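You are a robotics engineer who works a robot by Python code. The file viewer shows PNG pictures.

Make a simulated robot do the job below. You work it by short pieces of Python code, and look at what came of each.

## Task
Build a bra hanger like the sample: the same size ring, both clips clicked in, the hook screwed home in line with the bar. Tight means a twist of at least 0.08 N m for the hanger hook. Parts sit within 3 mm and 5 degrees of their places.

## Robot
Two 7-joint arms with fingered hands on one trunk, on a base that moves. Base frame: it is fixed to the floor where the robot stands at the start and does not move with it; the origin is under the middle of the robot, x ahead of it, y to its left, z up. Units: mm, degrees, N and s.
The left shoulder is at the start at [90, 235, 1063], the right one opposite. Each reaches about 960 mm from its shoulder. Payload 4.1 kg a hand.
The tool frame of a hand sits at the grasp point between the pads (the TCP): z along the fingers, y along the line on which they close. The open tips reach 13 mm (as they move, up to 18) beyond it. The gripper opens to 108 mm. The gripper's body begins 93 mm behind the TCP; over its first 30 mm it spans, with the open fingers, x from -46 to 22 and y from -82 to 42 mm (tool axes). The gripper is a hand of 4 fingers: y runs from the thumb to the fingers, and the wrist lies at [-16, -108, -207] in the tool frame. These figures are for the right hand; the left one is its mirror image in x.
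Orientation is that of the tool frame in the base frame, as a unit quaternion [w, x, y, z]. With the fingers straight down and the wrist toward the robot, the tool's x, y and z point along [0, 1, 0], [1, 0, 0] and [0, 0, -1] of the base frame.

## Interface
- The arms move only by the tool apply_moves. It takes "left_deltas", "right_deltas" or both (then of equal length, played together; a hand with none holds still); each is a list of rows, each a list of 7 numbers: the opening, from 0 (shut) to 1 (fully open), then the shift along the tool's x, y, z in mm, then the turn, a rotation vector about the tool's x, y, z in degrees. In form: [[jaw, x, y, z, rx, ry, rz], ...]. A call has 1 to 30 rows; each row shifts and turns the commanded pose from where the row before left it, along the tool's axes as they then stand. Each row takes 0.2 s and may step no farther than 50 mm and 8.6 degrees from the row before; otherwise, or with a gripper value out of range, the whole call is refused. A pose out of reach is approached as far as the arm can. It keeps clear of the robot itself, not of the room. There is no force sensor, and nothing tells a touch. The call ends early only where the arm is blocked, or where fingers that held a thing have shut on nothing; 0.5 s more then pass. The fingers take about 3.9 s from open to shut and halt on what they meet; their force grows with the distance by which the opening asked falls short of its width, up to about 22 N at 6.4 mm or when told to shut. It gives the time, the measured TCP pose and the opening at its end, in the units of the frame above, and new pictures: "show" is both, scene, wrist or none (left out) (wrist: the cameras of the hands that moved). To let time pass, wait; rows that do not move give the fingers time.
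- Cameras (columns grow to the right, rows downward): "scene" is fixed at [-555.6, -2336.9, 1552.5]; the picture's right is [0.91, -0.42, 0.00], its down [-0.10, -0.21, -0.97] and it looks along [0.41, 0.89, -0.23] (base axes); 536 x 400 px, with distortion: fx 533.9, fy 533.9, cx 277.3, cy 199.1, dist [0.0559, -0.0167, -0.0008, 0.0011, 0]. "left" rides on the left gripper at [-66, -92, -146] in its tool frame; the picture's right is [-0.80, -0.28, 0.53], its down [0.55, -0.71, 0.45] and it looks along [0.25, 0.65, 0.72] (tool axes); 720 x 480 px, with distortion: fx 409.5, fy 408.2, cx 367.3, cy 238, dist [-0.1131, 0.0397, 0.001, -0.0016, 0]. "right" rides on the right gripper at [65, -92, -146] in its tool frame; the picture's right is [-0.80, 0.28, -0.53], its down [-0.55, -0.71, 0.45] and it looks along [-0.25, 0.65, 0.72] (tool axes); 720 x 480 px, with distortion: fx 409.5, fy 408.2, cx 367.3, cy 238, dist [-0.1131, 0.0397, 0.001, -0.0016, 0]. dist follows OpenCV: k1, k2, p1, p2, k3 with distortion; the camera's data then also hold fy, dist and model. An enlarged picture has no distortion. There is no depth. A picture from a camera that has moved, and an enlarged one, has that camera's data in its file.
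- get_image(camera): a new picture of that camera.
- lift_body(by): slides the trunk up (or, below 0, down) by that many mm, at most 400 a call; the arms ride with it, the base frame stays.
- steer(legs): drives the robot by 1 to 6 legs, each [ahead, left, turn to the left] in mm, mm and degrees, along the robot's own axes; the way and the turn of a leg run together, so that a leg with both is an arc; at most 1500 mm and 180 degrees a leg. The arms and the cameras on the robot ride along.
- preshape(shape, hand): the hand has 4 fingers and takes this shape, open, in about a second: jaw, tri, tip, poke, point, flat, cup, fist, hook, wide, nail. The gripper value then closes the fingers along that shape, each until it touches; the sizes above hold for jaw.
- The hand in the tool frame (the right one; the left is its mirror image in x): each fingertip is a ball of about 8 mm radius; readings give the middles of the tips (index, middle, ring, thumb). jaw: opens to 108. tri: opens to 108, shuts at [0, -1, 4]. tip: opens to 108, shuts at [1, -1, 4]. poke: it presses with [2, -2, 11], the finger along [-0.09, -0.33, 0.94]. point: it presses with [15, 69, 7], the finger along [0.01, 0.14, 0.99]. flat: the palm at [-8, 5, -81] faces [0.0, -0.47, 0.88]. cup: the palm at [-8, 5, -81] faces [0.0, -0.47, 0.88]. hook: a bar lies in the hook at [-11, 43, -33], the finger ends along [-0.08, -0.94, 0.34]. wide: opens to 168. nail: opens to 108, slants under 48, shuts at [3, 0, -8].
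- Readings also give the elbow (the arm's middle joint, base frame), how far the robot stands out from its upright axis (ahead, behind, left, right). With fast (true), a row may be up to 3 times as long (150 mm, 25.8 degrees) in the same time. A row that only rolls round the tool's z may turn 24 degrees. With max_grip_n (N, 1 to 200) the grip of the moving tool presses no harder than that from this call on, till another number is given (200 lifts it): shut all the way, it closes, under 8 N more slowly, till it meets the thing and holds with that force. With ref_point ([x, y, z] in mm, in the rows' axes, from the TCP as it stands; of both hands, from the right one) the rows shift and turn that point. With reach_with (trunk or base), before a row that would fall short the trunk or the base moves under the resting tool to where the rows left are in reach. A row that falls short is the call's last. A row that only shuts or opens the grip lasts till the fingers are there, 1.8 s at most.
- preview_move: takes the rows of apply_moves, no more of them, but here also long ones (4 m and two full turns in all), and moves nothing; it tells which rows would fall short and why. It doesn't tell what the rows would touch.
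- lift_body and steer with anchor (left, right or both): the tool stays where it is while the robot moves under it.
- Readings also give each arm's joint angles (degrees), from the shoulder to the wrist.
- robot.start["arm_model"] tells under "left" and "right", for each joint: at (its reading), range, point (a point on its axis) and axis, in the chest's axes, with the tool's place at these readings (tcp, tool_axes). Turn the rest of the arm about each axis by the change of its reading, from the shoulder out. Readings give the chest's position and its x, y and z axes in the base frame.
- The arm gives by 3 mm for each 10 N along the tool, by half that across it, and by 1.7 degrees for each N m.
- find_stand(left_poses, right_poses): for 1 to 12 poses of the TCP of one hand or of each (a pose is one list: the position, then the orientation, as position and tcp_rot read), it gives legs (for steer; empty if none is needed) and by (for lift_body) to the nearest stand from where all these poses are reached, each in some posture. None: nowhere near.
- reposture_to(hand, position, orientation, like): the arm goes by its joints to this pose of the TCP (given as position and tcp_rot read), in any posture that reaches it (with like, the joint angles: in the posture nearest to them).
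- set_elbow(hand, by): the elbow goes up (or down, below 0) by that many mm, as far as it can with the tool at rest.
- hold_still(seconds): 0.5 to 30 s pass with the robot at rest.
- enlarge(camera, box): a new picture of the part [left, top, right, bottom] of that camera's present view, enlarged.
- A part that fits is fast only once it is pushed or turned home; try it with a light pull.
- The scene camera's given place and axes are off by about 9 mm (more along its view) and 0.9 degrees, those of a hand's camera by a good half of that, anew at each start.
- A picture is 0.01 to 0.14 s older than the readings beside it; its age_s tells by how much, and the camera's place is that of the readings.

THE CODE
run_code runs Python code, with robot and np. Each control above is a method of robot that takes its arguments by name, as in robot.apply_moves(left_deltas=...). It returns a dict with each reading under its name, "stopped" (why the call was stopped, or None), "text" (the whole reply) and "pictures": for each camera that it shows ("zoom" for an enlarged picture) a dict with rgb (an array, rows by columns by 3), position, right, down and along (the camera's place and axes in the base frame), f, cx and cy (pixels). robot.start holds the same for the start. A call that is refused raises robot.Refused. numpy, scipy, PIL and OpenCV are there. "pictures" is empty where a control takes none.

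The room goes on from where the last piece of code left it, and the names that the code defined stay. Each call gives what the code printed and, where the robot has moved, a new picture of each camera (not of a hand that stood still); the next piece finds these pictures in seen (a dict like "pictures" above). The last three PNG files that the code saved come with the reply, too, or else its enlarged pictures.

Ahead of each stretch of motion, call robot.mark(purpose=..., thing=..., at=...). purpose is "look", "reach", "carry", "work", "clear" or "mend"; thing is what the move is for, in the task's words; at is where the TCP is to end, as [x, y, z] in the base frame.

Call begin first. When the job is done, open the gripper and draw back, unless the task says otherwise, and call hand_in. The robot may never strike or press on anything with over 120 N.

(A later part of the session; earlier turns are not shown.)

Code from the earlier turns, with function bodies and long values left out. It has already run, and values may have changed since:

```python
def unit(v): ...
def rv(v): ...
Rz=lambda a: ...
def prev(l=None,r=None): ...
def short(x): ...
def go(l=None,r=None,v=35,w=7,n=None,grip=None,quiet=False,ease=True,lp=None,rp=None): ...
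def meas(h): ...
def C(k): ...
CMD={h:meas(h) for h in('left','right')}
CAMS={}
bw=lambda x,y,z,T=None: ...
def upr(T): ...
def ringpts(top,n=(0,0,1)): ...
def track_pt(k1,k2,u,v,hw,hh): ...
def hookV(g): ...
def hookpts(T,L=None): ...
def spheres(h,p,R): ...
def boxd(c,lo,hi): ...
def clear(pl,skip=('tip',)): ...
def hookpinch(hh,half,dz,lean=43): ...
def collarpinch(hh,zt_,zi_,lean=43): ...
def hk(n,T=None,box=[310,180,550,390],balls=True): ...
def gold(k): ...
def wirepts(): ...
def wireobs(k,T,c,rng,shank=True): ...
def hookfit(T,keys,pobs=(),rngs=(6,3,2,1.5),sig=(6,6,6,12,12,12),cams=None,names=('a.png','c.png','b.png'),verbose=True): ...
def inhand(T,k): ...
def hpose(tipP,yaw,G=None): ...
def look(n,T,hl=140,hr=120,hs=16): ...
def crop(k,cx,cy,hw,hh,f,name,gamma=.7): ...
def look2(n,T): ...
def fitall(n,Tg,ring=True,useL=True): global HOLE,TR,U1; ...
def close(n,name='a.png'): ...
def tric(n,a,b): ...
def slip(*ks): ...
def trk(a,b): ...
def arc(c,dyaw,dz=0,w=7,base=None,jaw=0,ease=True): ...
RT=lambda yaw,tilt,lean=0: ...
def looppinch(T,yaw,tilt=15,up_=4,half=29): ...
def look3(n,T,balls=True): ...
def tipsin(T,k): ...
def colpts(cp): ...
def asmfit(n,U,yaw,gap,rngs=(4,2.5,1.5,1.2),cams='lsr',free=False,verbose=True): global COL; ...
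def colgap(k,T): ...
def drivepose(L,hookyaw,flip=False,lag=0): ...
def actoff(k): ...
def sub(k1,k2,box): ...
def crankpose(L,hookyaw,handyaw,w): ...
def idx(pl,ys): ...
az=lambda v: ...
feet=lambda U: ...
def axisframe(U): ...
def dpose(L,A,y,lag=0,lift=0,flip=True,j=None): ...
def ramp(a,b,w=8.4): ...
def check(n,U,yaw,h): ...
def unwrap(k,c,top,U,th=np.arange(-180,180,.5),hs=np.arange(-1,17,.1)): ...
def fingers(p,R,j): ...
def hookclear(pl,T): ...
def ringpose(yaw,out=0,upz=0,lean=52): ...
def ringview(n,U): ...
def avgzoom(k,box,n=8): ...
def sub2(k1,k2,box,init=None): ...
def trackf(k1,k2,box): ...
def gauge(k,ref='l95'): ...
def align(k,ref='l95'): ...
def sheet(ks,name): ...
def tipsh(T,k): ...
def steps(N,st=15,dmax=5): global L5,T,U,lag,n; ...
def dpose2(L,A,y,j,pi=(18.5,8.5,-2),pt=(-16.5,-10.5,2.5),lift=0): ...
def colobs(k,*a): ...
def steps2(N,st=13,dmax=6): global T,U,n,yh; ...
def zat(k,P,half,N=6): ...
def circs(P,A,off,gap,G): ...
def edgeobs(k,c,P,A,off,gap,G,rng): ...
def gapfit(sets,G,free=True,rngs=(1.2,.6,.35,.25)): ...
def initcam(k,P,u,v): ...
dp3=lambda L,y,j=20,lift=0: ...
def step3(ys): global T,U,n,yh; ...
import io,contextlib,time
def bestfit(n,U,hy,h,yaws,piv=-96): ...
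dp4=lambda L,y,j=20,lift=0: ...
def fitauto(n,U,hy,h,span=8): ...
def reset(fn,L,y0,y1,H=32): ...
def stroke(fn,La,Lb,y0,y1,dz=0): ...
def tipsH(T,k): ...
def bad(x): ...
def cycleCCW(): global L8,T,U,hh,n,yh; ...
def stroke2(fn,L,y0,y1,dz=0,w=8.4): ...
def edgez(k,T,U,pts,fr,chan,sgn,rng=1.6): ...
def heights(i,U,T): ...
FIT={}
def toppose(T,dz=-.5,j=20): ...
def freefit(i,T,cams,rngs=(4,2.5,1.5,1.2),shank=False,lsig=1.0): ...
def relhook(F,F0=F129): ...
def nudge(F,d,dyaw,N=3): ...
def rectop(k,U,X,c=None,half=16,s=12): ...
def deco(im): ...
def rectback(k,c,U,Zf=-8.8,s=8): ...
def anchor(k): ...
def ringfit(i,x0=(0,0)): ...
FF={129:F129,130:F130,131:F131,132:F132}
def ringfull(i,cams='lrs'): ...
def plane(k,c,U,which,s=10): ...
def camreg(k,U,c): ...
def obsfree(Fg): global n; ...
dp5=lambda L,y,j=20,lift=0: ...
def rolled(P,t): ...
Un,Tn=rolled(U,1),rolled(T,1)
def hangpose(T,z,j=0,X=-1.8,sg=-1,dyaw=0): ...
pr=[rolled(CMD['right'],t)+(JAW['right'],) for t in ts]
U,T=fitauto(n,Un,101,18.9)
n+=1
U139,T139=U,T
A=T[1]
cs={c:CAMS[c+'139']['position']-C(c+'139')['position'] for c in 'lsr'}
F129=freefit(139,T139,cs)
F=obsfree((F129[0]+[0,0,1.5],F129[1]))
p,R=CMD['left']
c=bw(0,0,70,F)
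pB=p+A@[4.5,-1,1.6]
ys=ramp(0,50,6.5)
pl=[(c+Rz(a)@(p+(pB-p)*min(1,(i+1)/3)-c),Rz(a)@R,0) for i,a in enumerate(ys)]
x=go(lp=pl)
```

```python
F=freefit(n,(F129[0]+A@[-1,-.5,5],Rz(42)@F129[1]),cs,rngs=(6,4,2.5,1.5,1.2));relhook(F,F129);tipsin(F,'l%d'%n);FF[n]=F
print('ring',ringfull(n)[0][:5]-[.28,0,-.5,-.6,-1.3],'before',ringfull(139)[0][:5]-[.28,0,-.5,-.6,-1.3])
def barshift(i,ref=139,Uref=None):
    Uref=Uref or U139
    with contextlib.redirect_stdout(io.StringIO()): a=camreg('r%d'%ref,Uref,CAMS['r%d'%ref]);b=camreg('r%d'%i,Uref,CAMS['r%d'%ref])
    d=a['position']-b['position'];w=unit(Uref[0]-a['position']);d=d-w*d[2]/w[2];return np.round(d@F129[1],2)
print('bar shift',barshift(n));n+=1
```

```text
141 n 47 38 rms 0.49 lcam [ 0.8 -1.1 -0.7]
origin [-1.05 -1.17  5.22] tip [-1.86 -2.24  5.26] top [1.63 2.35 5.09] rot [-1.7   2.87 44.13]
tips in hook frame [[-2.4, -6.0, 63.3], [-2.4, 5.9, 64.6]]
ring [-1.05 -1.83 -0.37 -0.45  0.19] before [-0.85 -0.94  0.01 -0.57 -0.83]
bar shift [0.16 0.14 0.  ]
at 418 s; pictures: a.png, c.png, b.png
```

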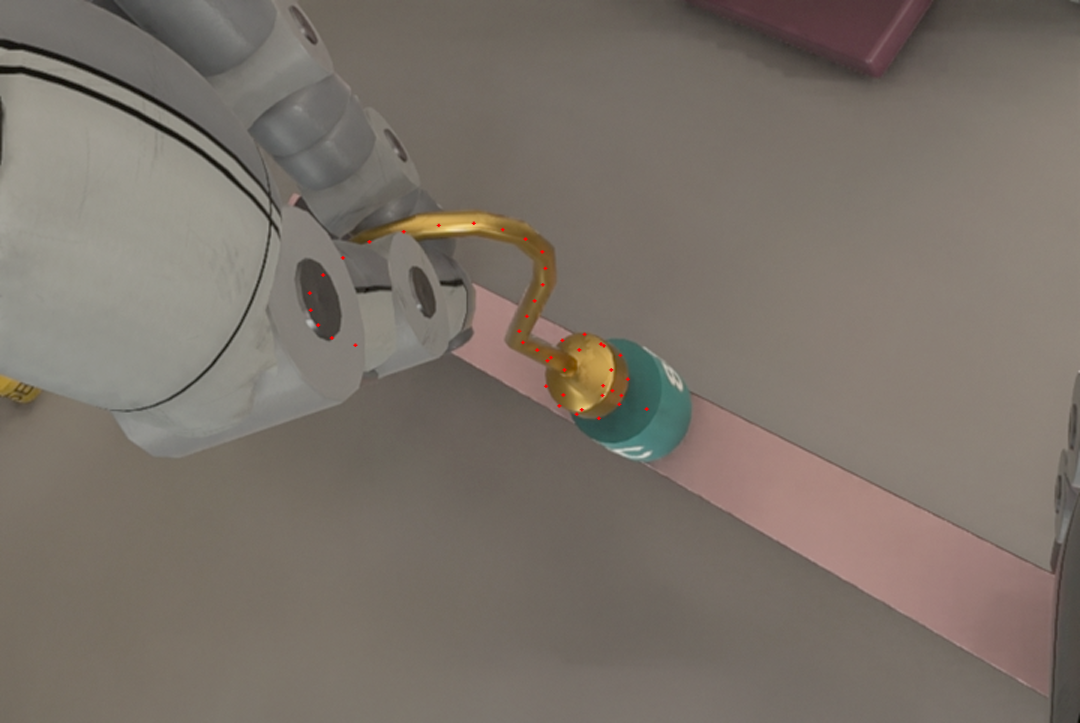

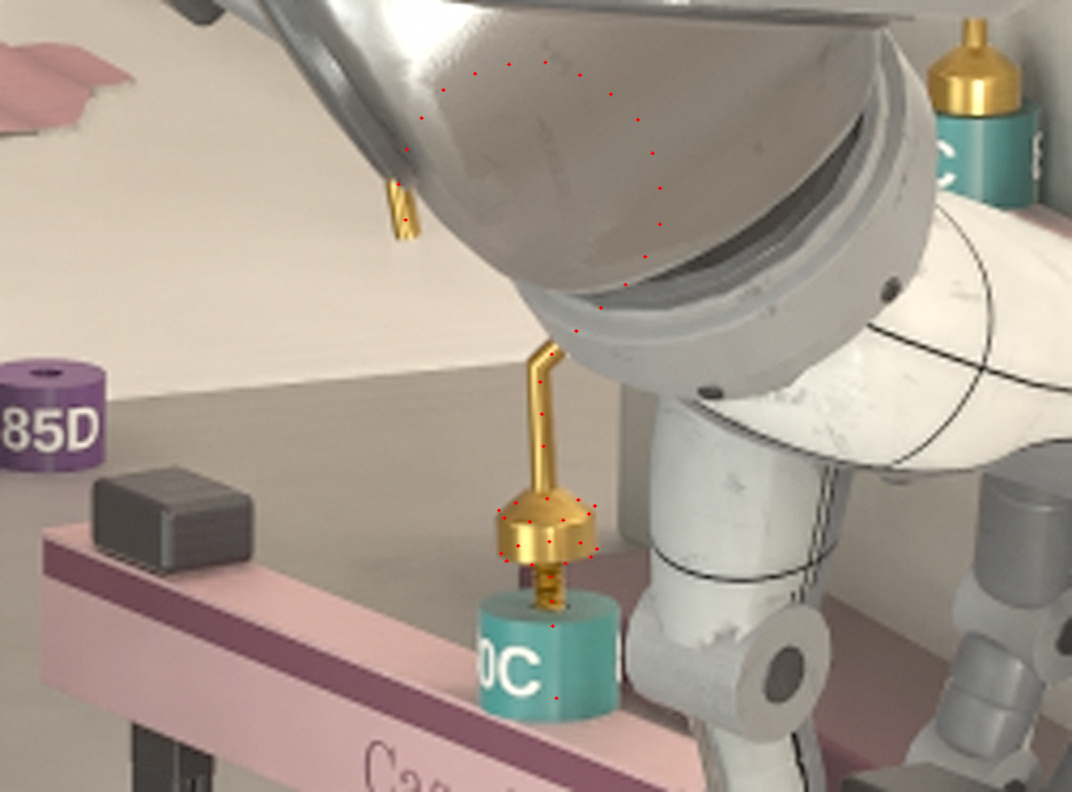

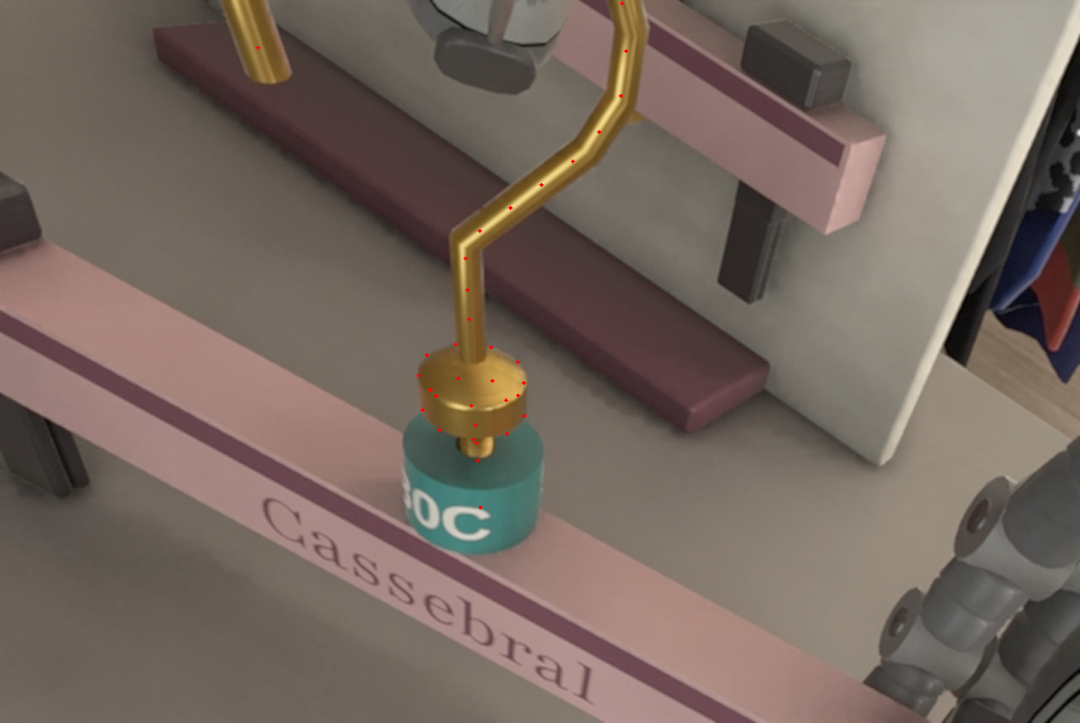

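```python
p,R=CMD['left'];c=bw(0,0,72,F)-actoff('l141');ys=ramp(0,-46,6.5)
pl=[(c+Rz(a)@(p-c)+A@np.array([1.5,2.5,-1])*a/-46,Rz(a)@R,0) for a in ys]
robot.mark(purpose='mend',thing='hanger hook: set it on its thread in line with the bar',at=(pl[-1][0]+[0,0,-5]).tolist())
x=go(lp=pl)
if bad(x): CMD['left']=meas('left')
F=obsfree((F129[0]+A@[-.5,-.5,4.2],F129[1]@rv([-2,2,-2])));print('bar shift',barshift(n-1))
```

```text
t 419.9 left pos [548.  -60.5 957.6] err [-0.644 -0.288 -0.438] rot err [0.02, 0.29, 0.02] w 0.2 
  q [131.4, 24.4, -118.1, 124.6, 72.0, -63.6, 143.2] elbow [383.6, 176.6, 1390.9] chest [4.1, -0.6, 1119.2] 
  tips [[-2.4, 2.4, 4.1], [9.2, -4.1, -57.9], [26.7, -6.0, -65.8], [-1.3, -9.3, 4.0]]
142 n 47 37 rms 0.50 lcam [ 0.8 -1.1 -0.2]
origin [-0.94  0.9   5.47] tip [-2.55 -0.62  5.57] top [4.37 5.93 5.13] rot [-3.64  3.96  1.68]
tips in hook frame [[-3.3, -5.2, 62.9], [-2.8, 6.6, 62.8]]
ring [-1.79 -0.83  0.05 -0.57 -0.37]
bar shift [0.45 0.28 0.  ]
at 420 s; pictures: scene, left, a.png, c.png, b.png
```

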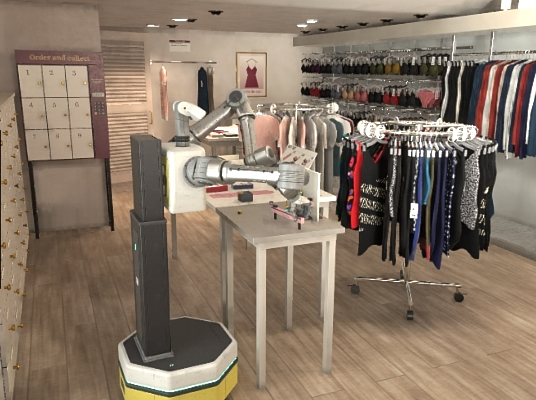

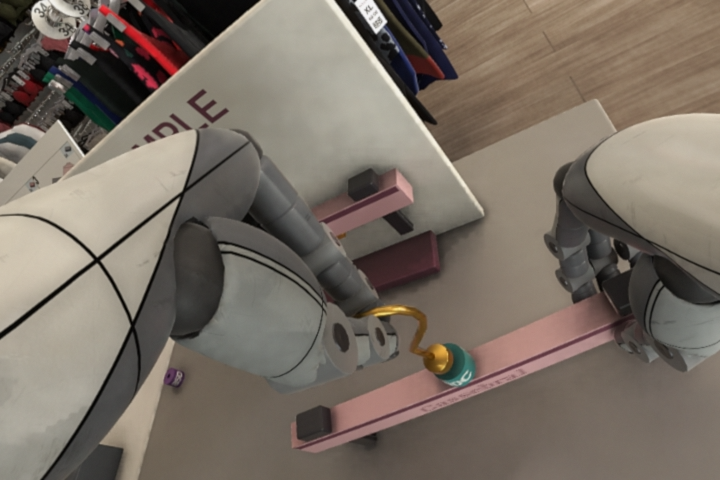

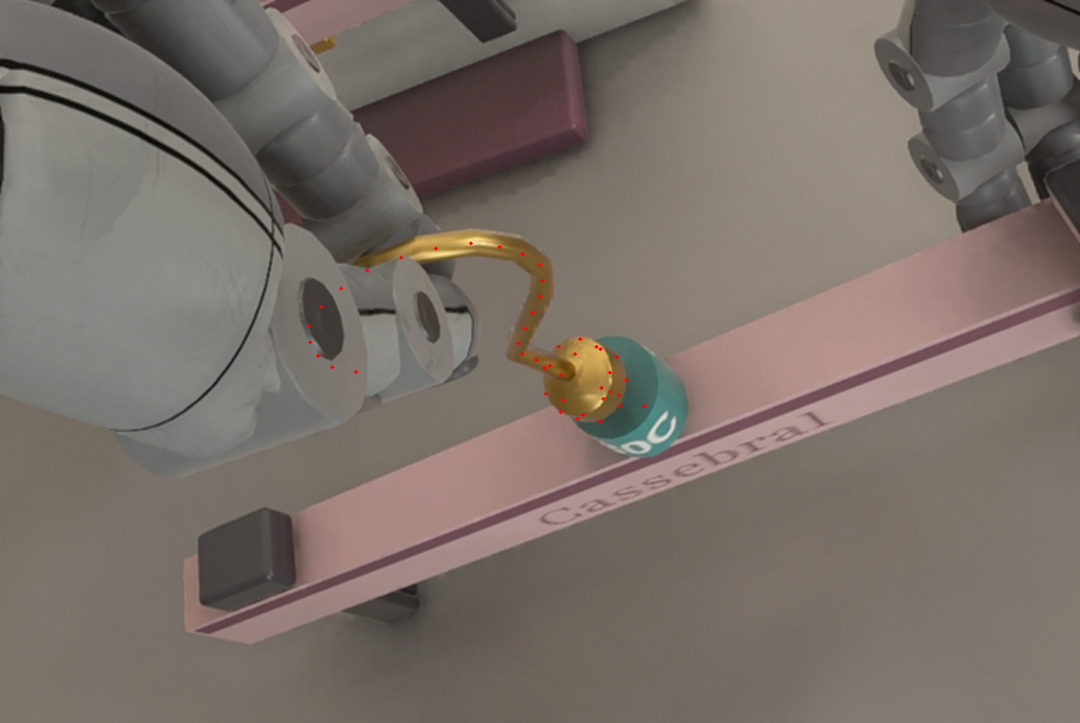

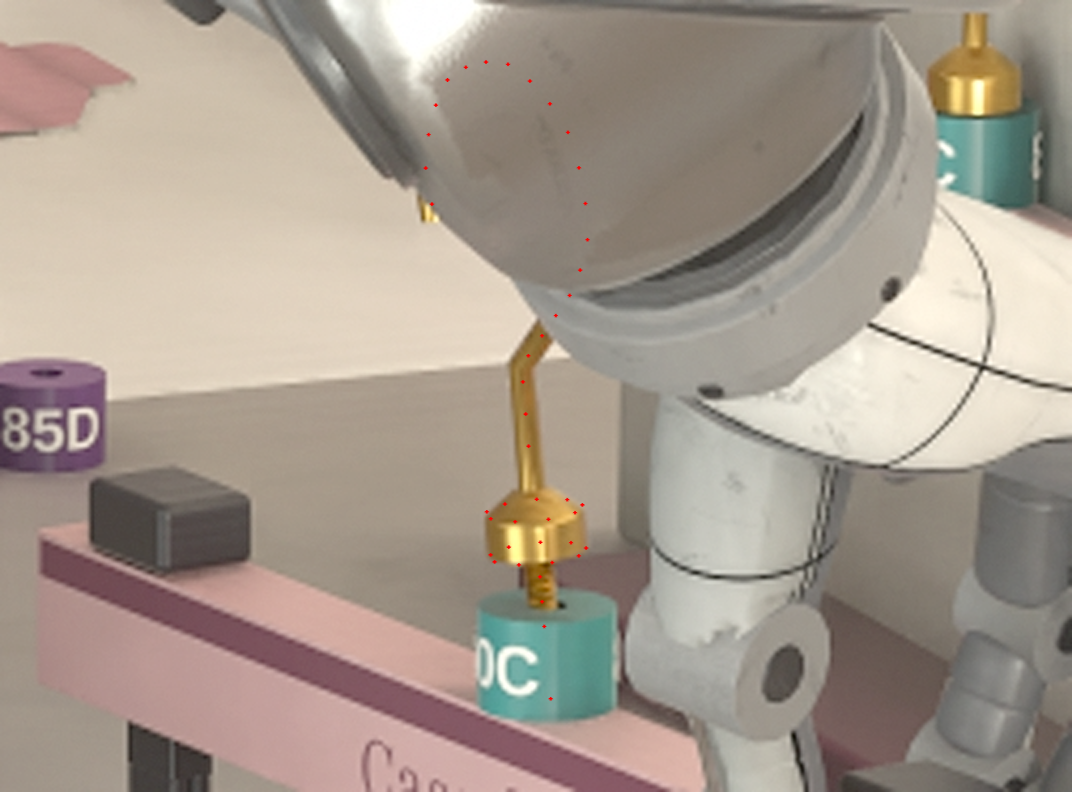

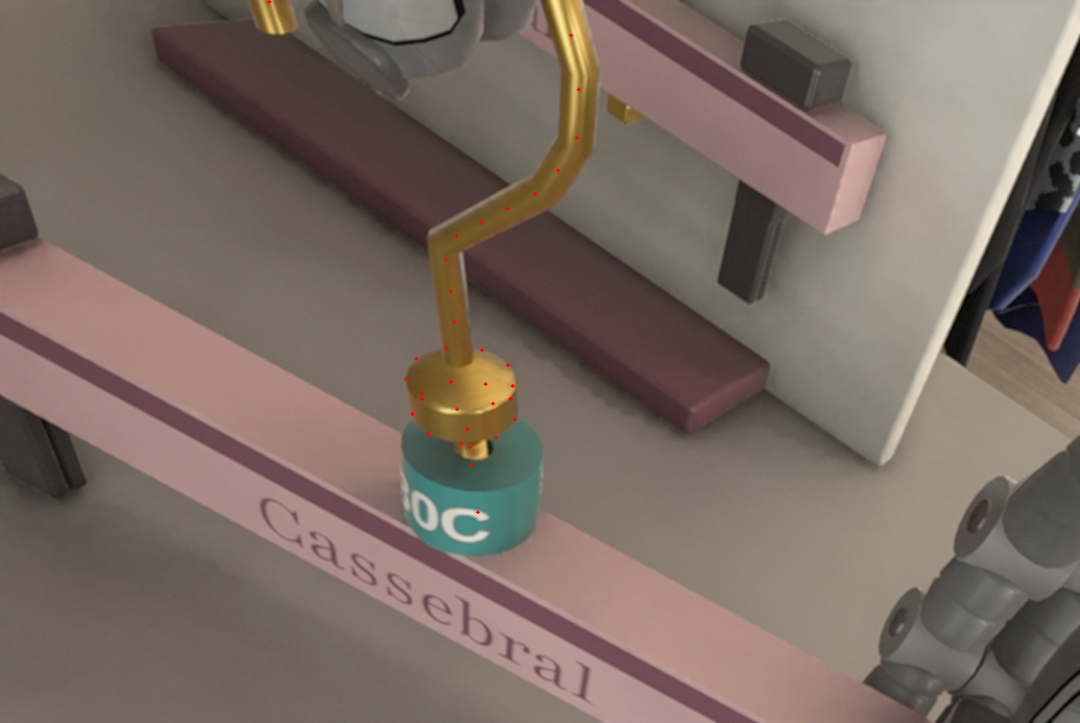

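```python
p,R=CMD['left']
x=go(lp=[(p+A@d,R,0) for d in np.array([[1.5,-.3,.6],[3,-1,1.8],[3.2,-1.3,3]])],quiet=True)
if bad(x): CMD['left']=meas('left')
print(meas('left')[0]);F=obsfree((F[0]+A@[1.3,0,1.5],F[1]));print('bar shift',barshift(n-1))
```

```text
[550.7 -55.8 962.5]
143 n 45 35 rms 0.54 lcam [ 1.6 -0.6  0.1]
origin [ 0.4  -0.55  8.17] tip [-1.64 -1.63  8.28] top [7.12 3.01 7.79] rot [-2.63  4.94 -0.18]
tips in hook frame [[-1.3, -7.1, 65.7], [-1.2, 4.7, 65.3]]
ring [-1.55 -0.89  0.06 -0.38 -0.43]
bar shift [0.4  0.25 0.  ]
at 421 s; pictures: scene, left, a.png, c.png, b.png
```

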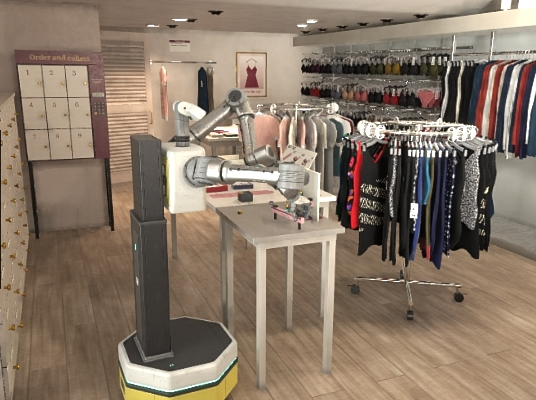

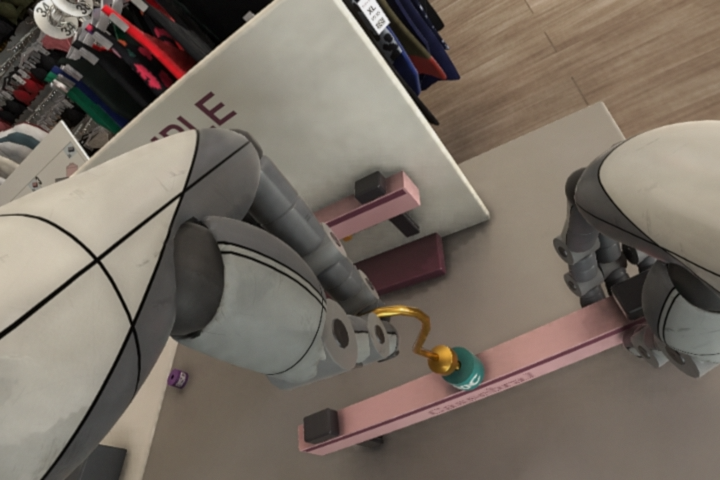

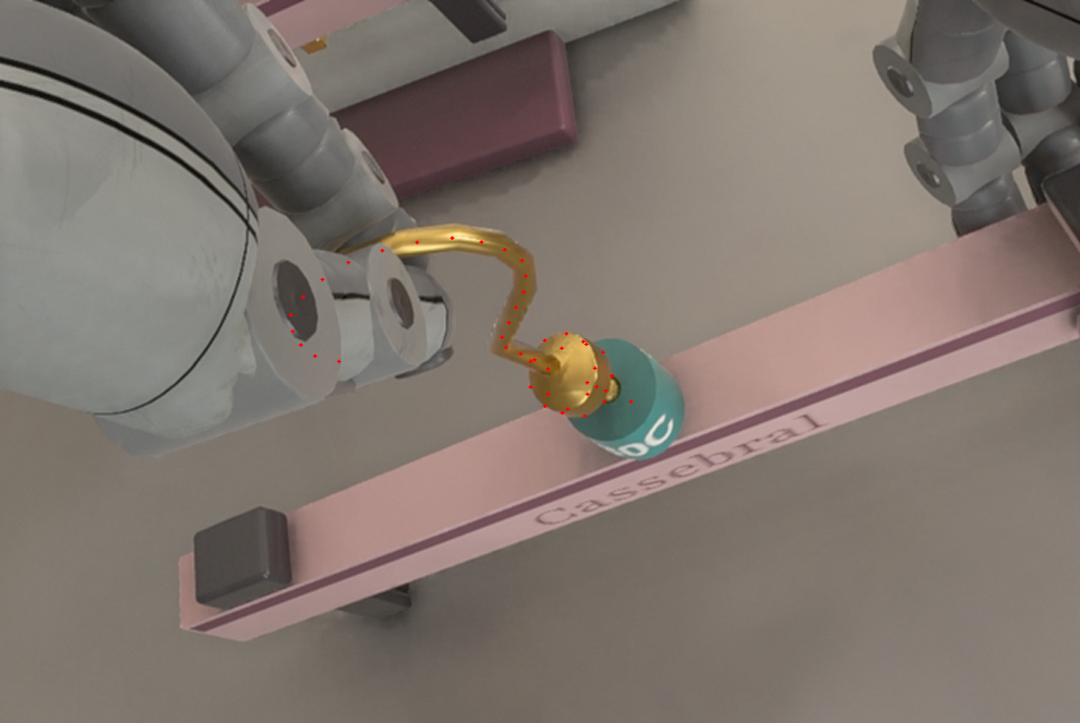

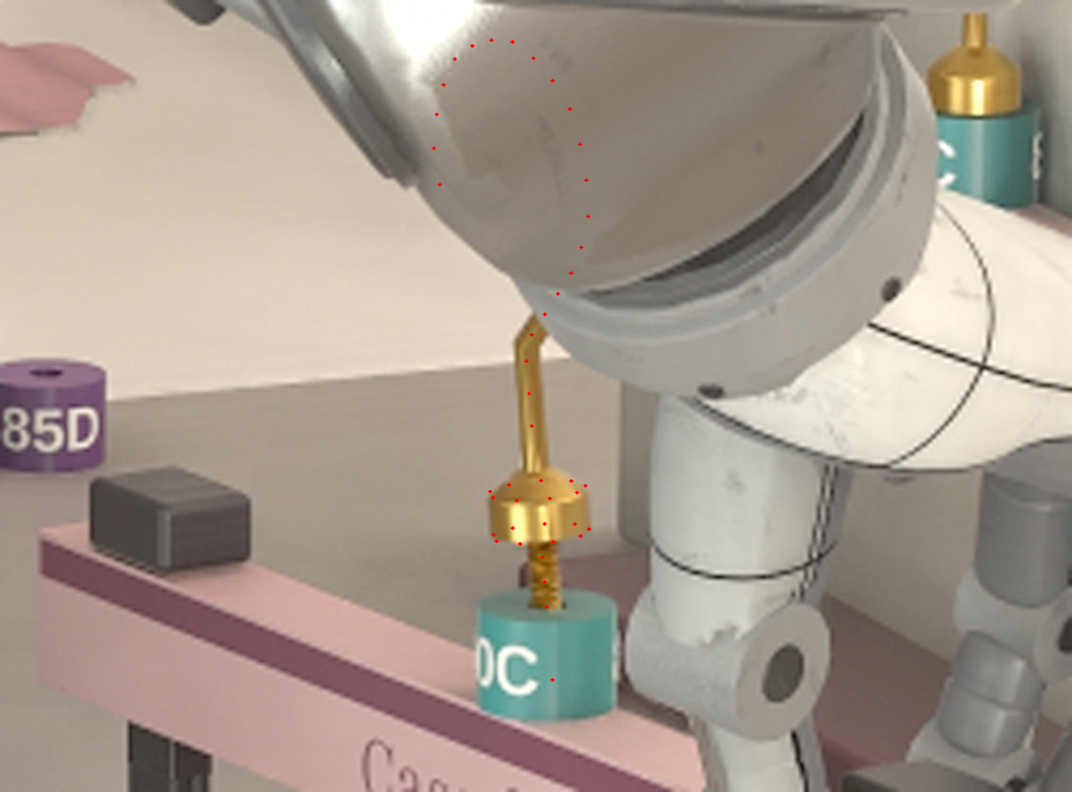

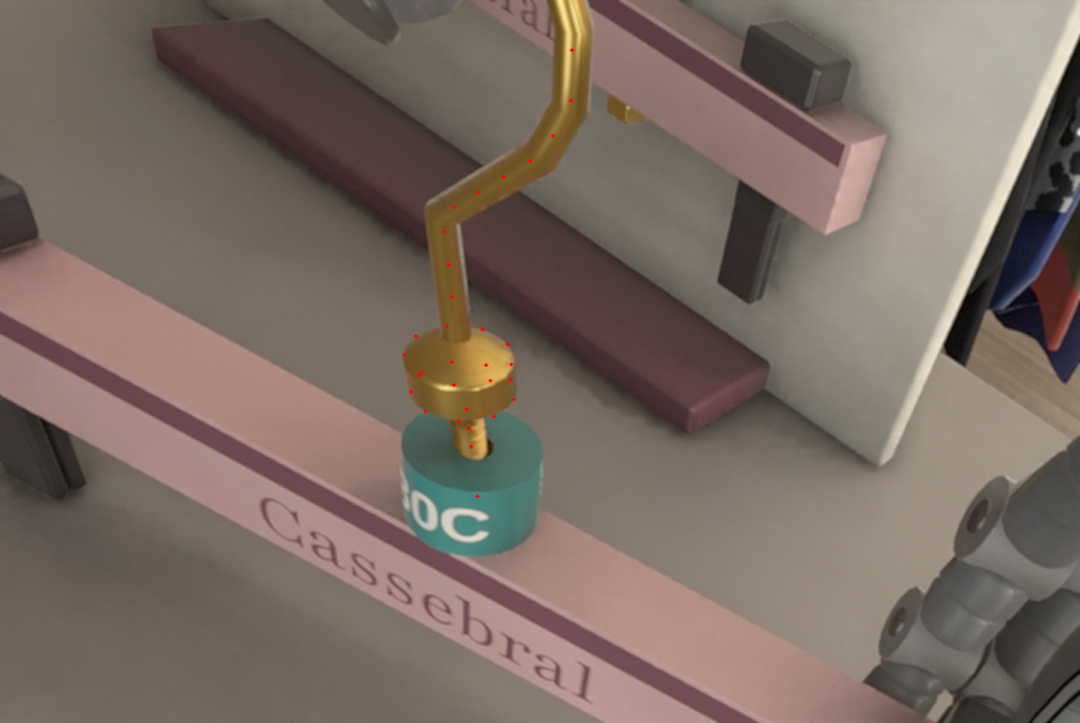

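```python
p,R=CMD['left']
x=go(lp=[(p+A@d,R,0) for d in np.array([[1.5,1,0],[4,2.6,-.2],[5.5,3.5,-.5]])],quiet=True)
if bad(x): CMD['left']=meas('left')
print(meas('left')[0]);F=obsfree((F[0]+A@[1.5,1,0],rv(A@[-1.6,2.6,0])@F[1]));print('bar shift',barshift(n-1))
```

```text
[545.5 -50.9 960.8]
144 n 47 33 rms 0.50 lcam [ 1.6 -1.7 -0.2]
origin [0.86 0.83 6.92] tip [-2.44 -0.17  7.17] top [11.72  4.16  6.08] rot [-2.18  8.09  3.85]
tips in hook frame [[-1.1, -5.8, 66.3], [0.5, 7.0, 66.2]]
ring [-1.55 -0.34 -0.1  -0.49 -0.38]
bar shift [0.28 0.42 0.  ]
at 422 s; pictures: scene, left, a.png, c.png, b.png
```

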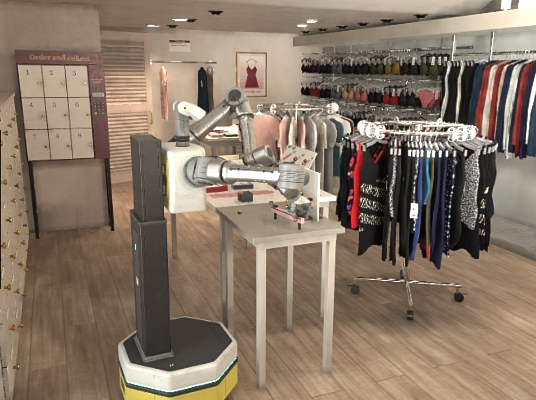

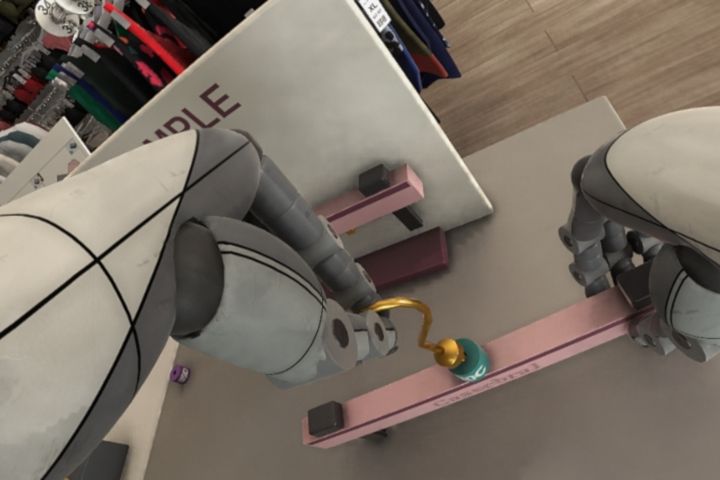

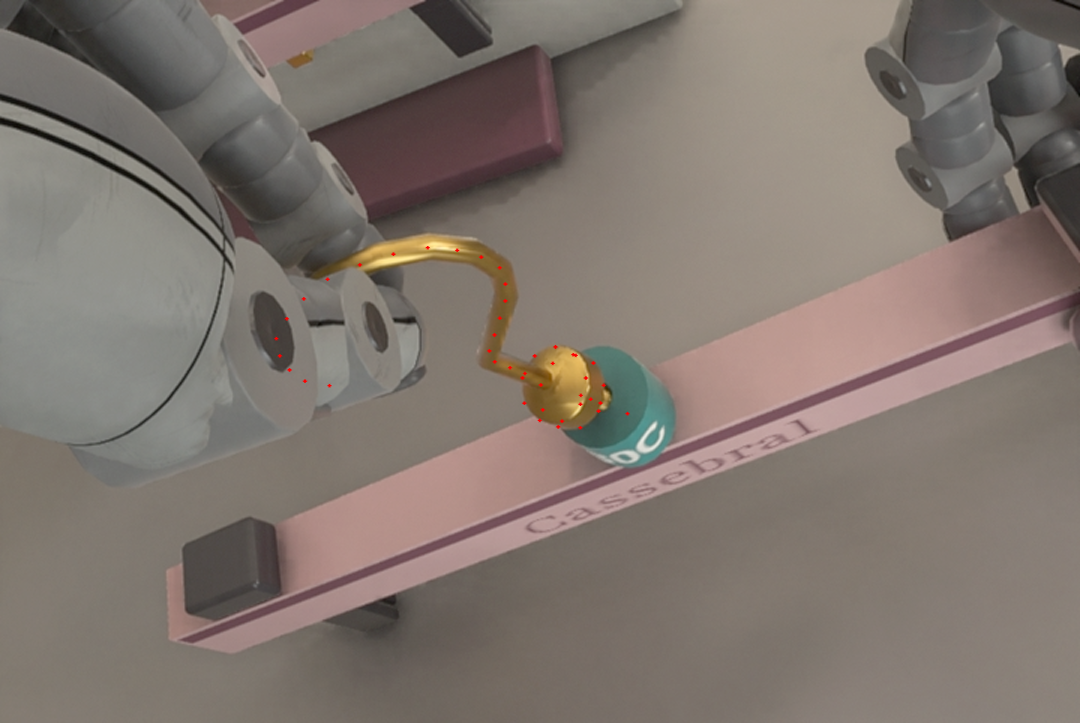

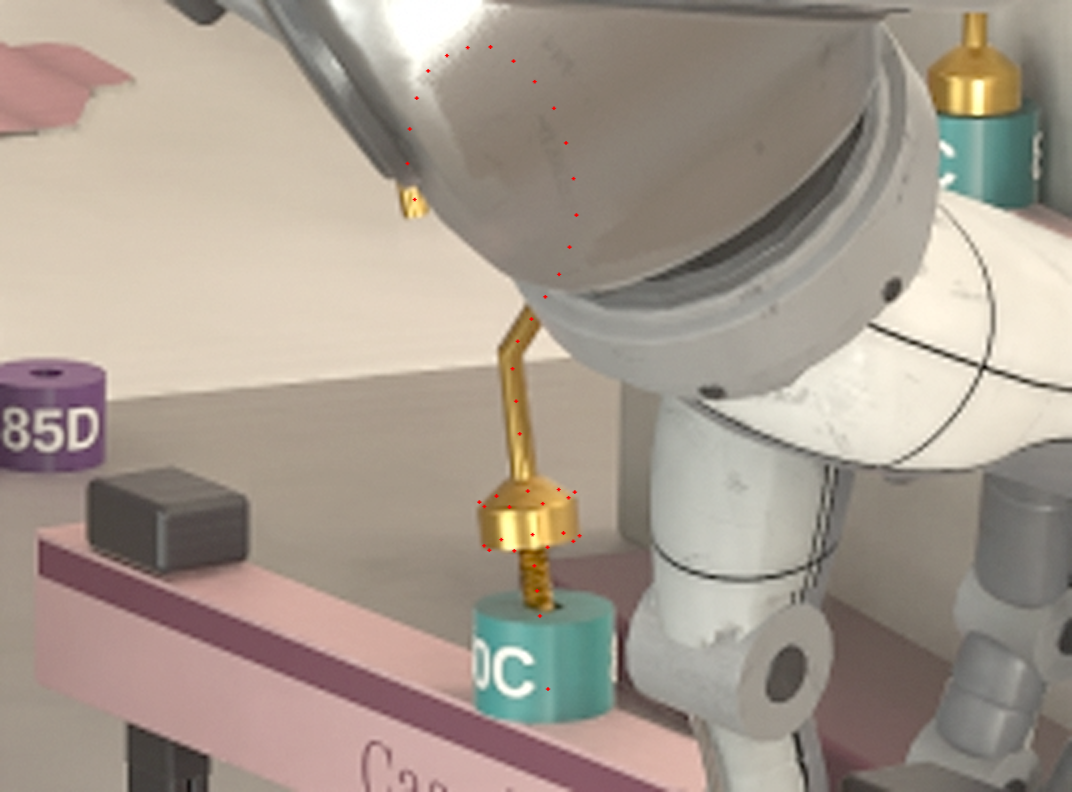

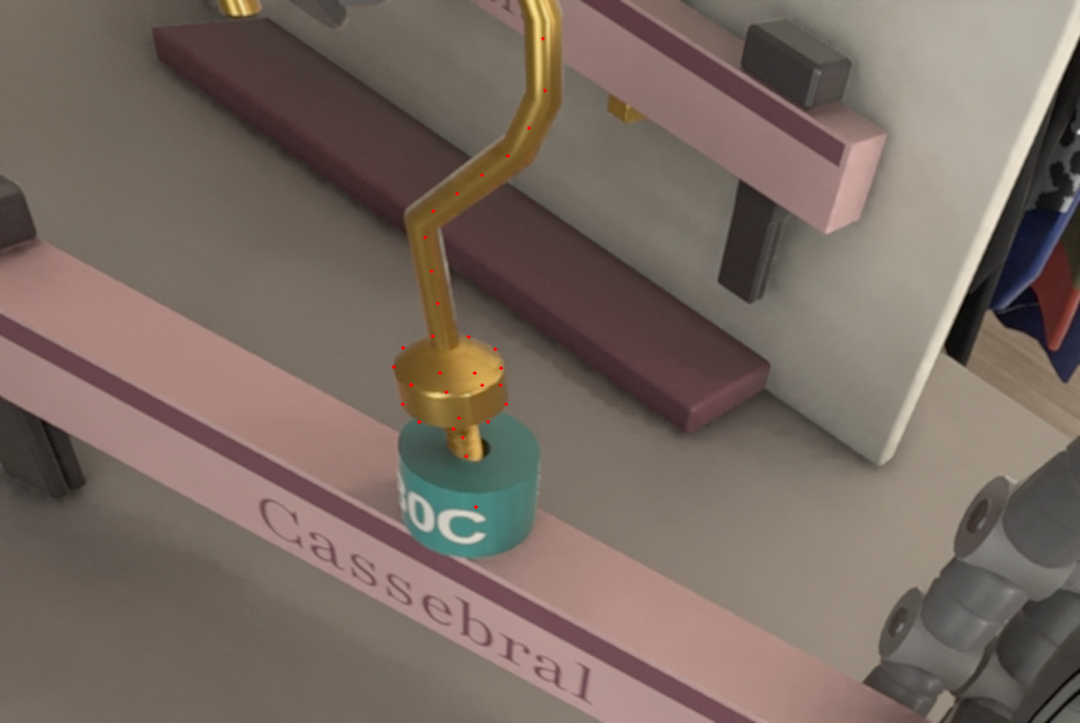

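```python
x=go(lp=nudge(F,[-10.5,-3,0],-4.5,4),quiet=True)
if bad(x): CMD['left']=meas('left')
print(meas('left')[0]);F=obsfree((F129[0]+A@[-.3,0,7],rv(A@[-.5,1,-1.5])@F129[1]));print('bar shift',barshift(n-1))
```

```text
[550.2 -61.3 960.4]
145 n 45 37 rms 0.51 lcam [ 1.7 -1.6 -0.1]
origin [-1.02  0.3   6.66] tip [-1.89 -0.22  6.68] top [1.84 2.03 6.58] rot [-1.36  2.05 -5.04]
tips in hook frame [[-2.4, -5.7, 65.1], [-1.9, 4.6, 63.5]]
ring [-1.09 -0.33 -0.06 -0.66 -0.79]
bar shift [0.35 0.32 0.  ]
at 423 s; pictures: scene, left, a.png, c.png, b.png
```

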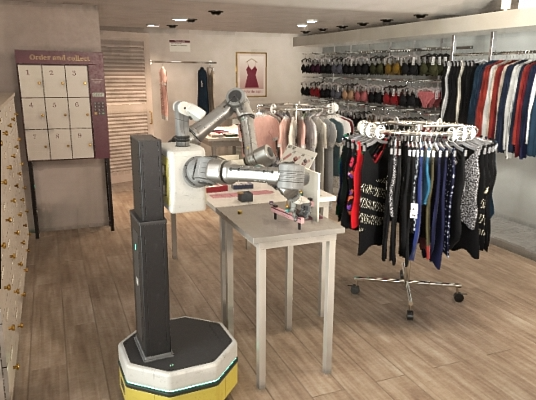

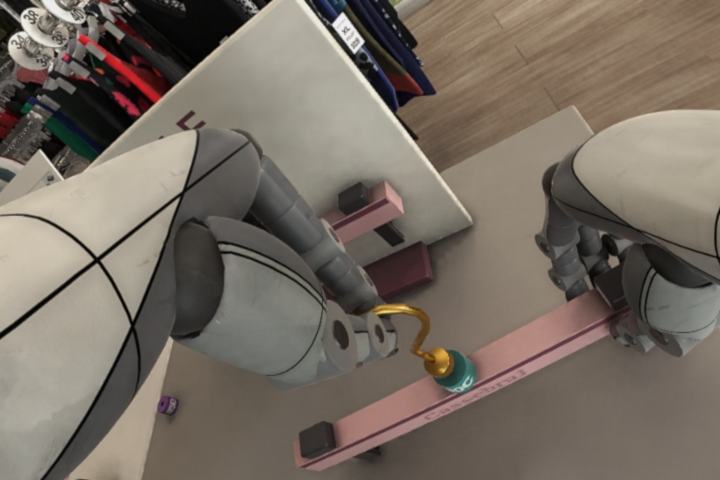

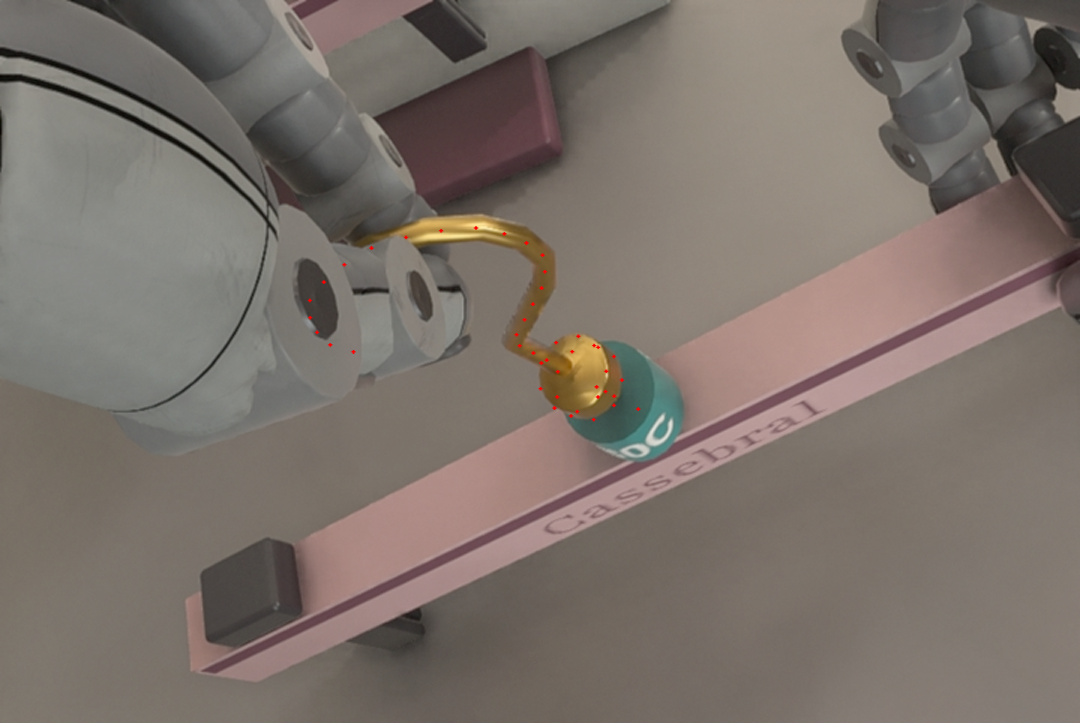

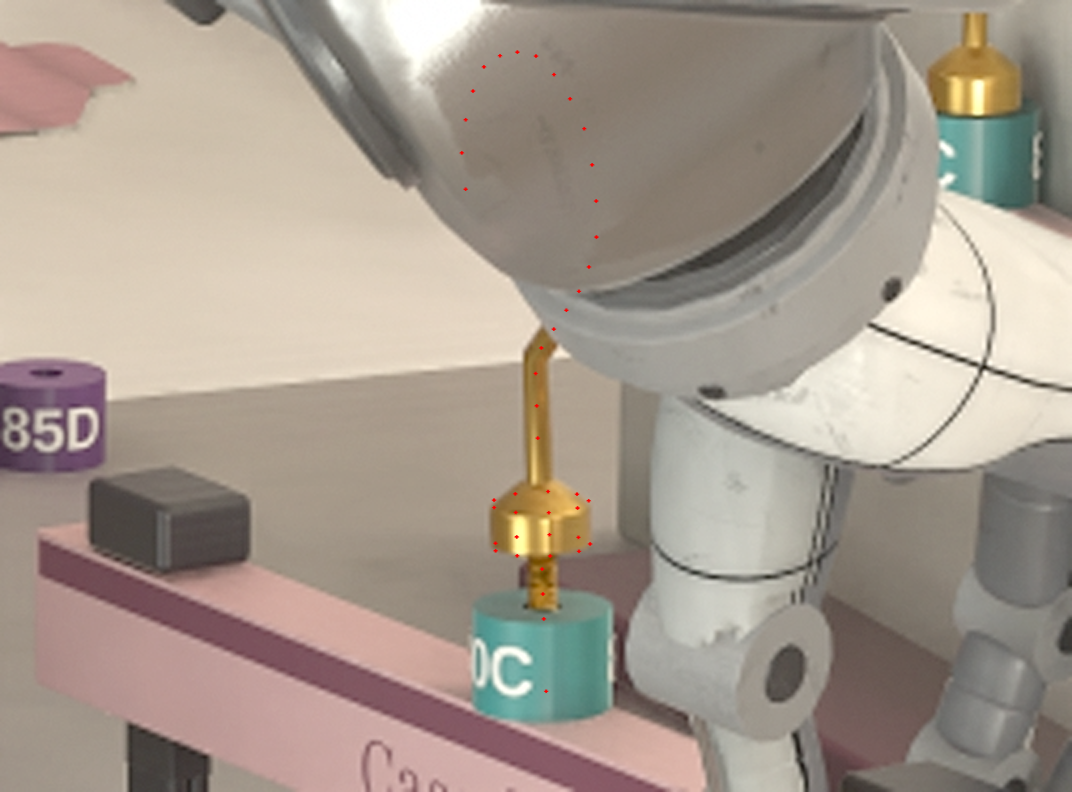

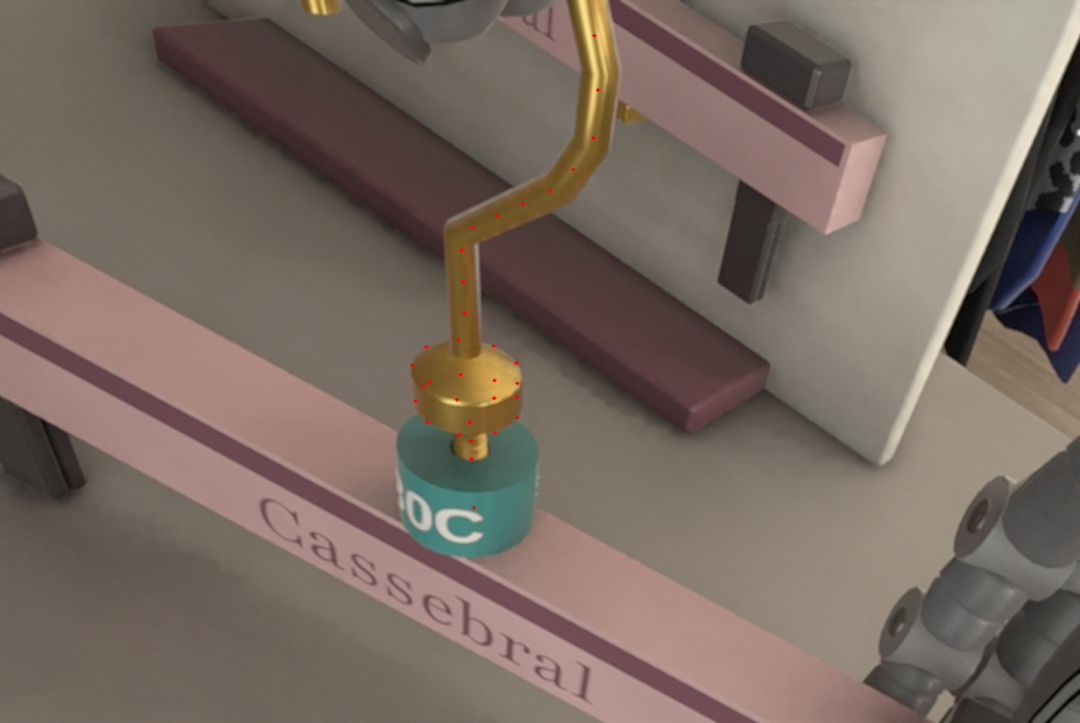

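```python
pl=nudge(F,[4.4,.6,0],3,2);p,R,_=pl[-1]
pl+=[(p+[0,0,-z],R,0) for z in(.3,1.4,2.7,3.8)]
x=go(lp=pl,quiet=True)
if bad(x): CMD['left']=meas('left')
print(meas('left')[0]);F=obsfree((F129[0]+A@[.4,.5,3.5],rv(A@[-1.3,3.8,-2])@F129[1]));print('bar shift',barshift(n-1))
```

```text
[549.1 -56.9 957.5]
146 n 46 33 rms 0.48 lcam [ 1.2 -0.9 -0. ]
origin [1.29 0.18 4.97] tip [-0.91 -0.42  5.08] top [8.55 2.18 4.6 ] rot [-1.57  5.31 -2.3 ]
tips in hook frame [[-2.8, -7.0, 63.1], [-3.0, 6.0, 64.4]]
ring [-0.64 -0.5  -0.21 -0.51 -0.63]
bar shift [0.31 0.31 0.  ]
at 425 s; pictures: scene, left, a.png, c.png, b.png
```

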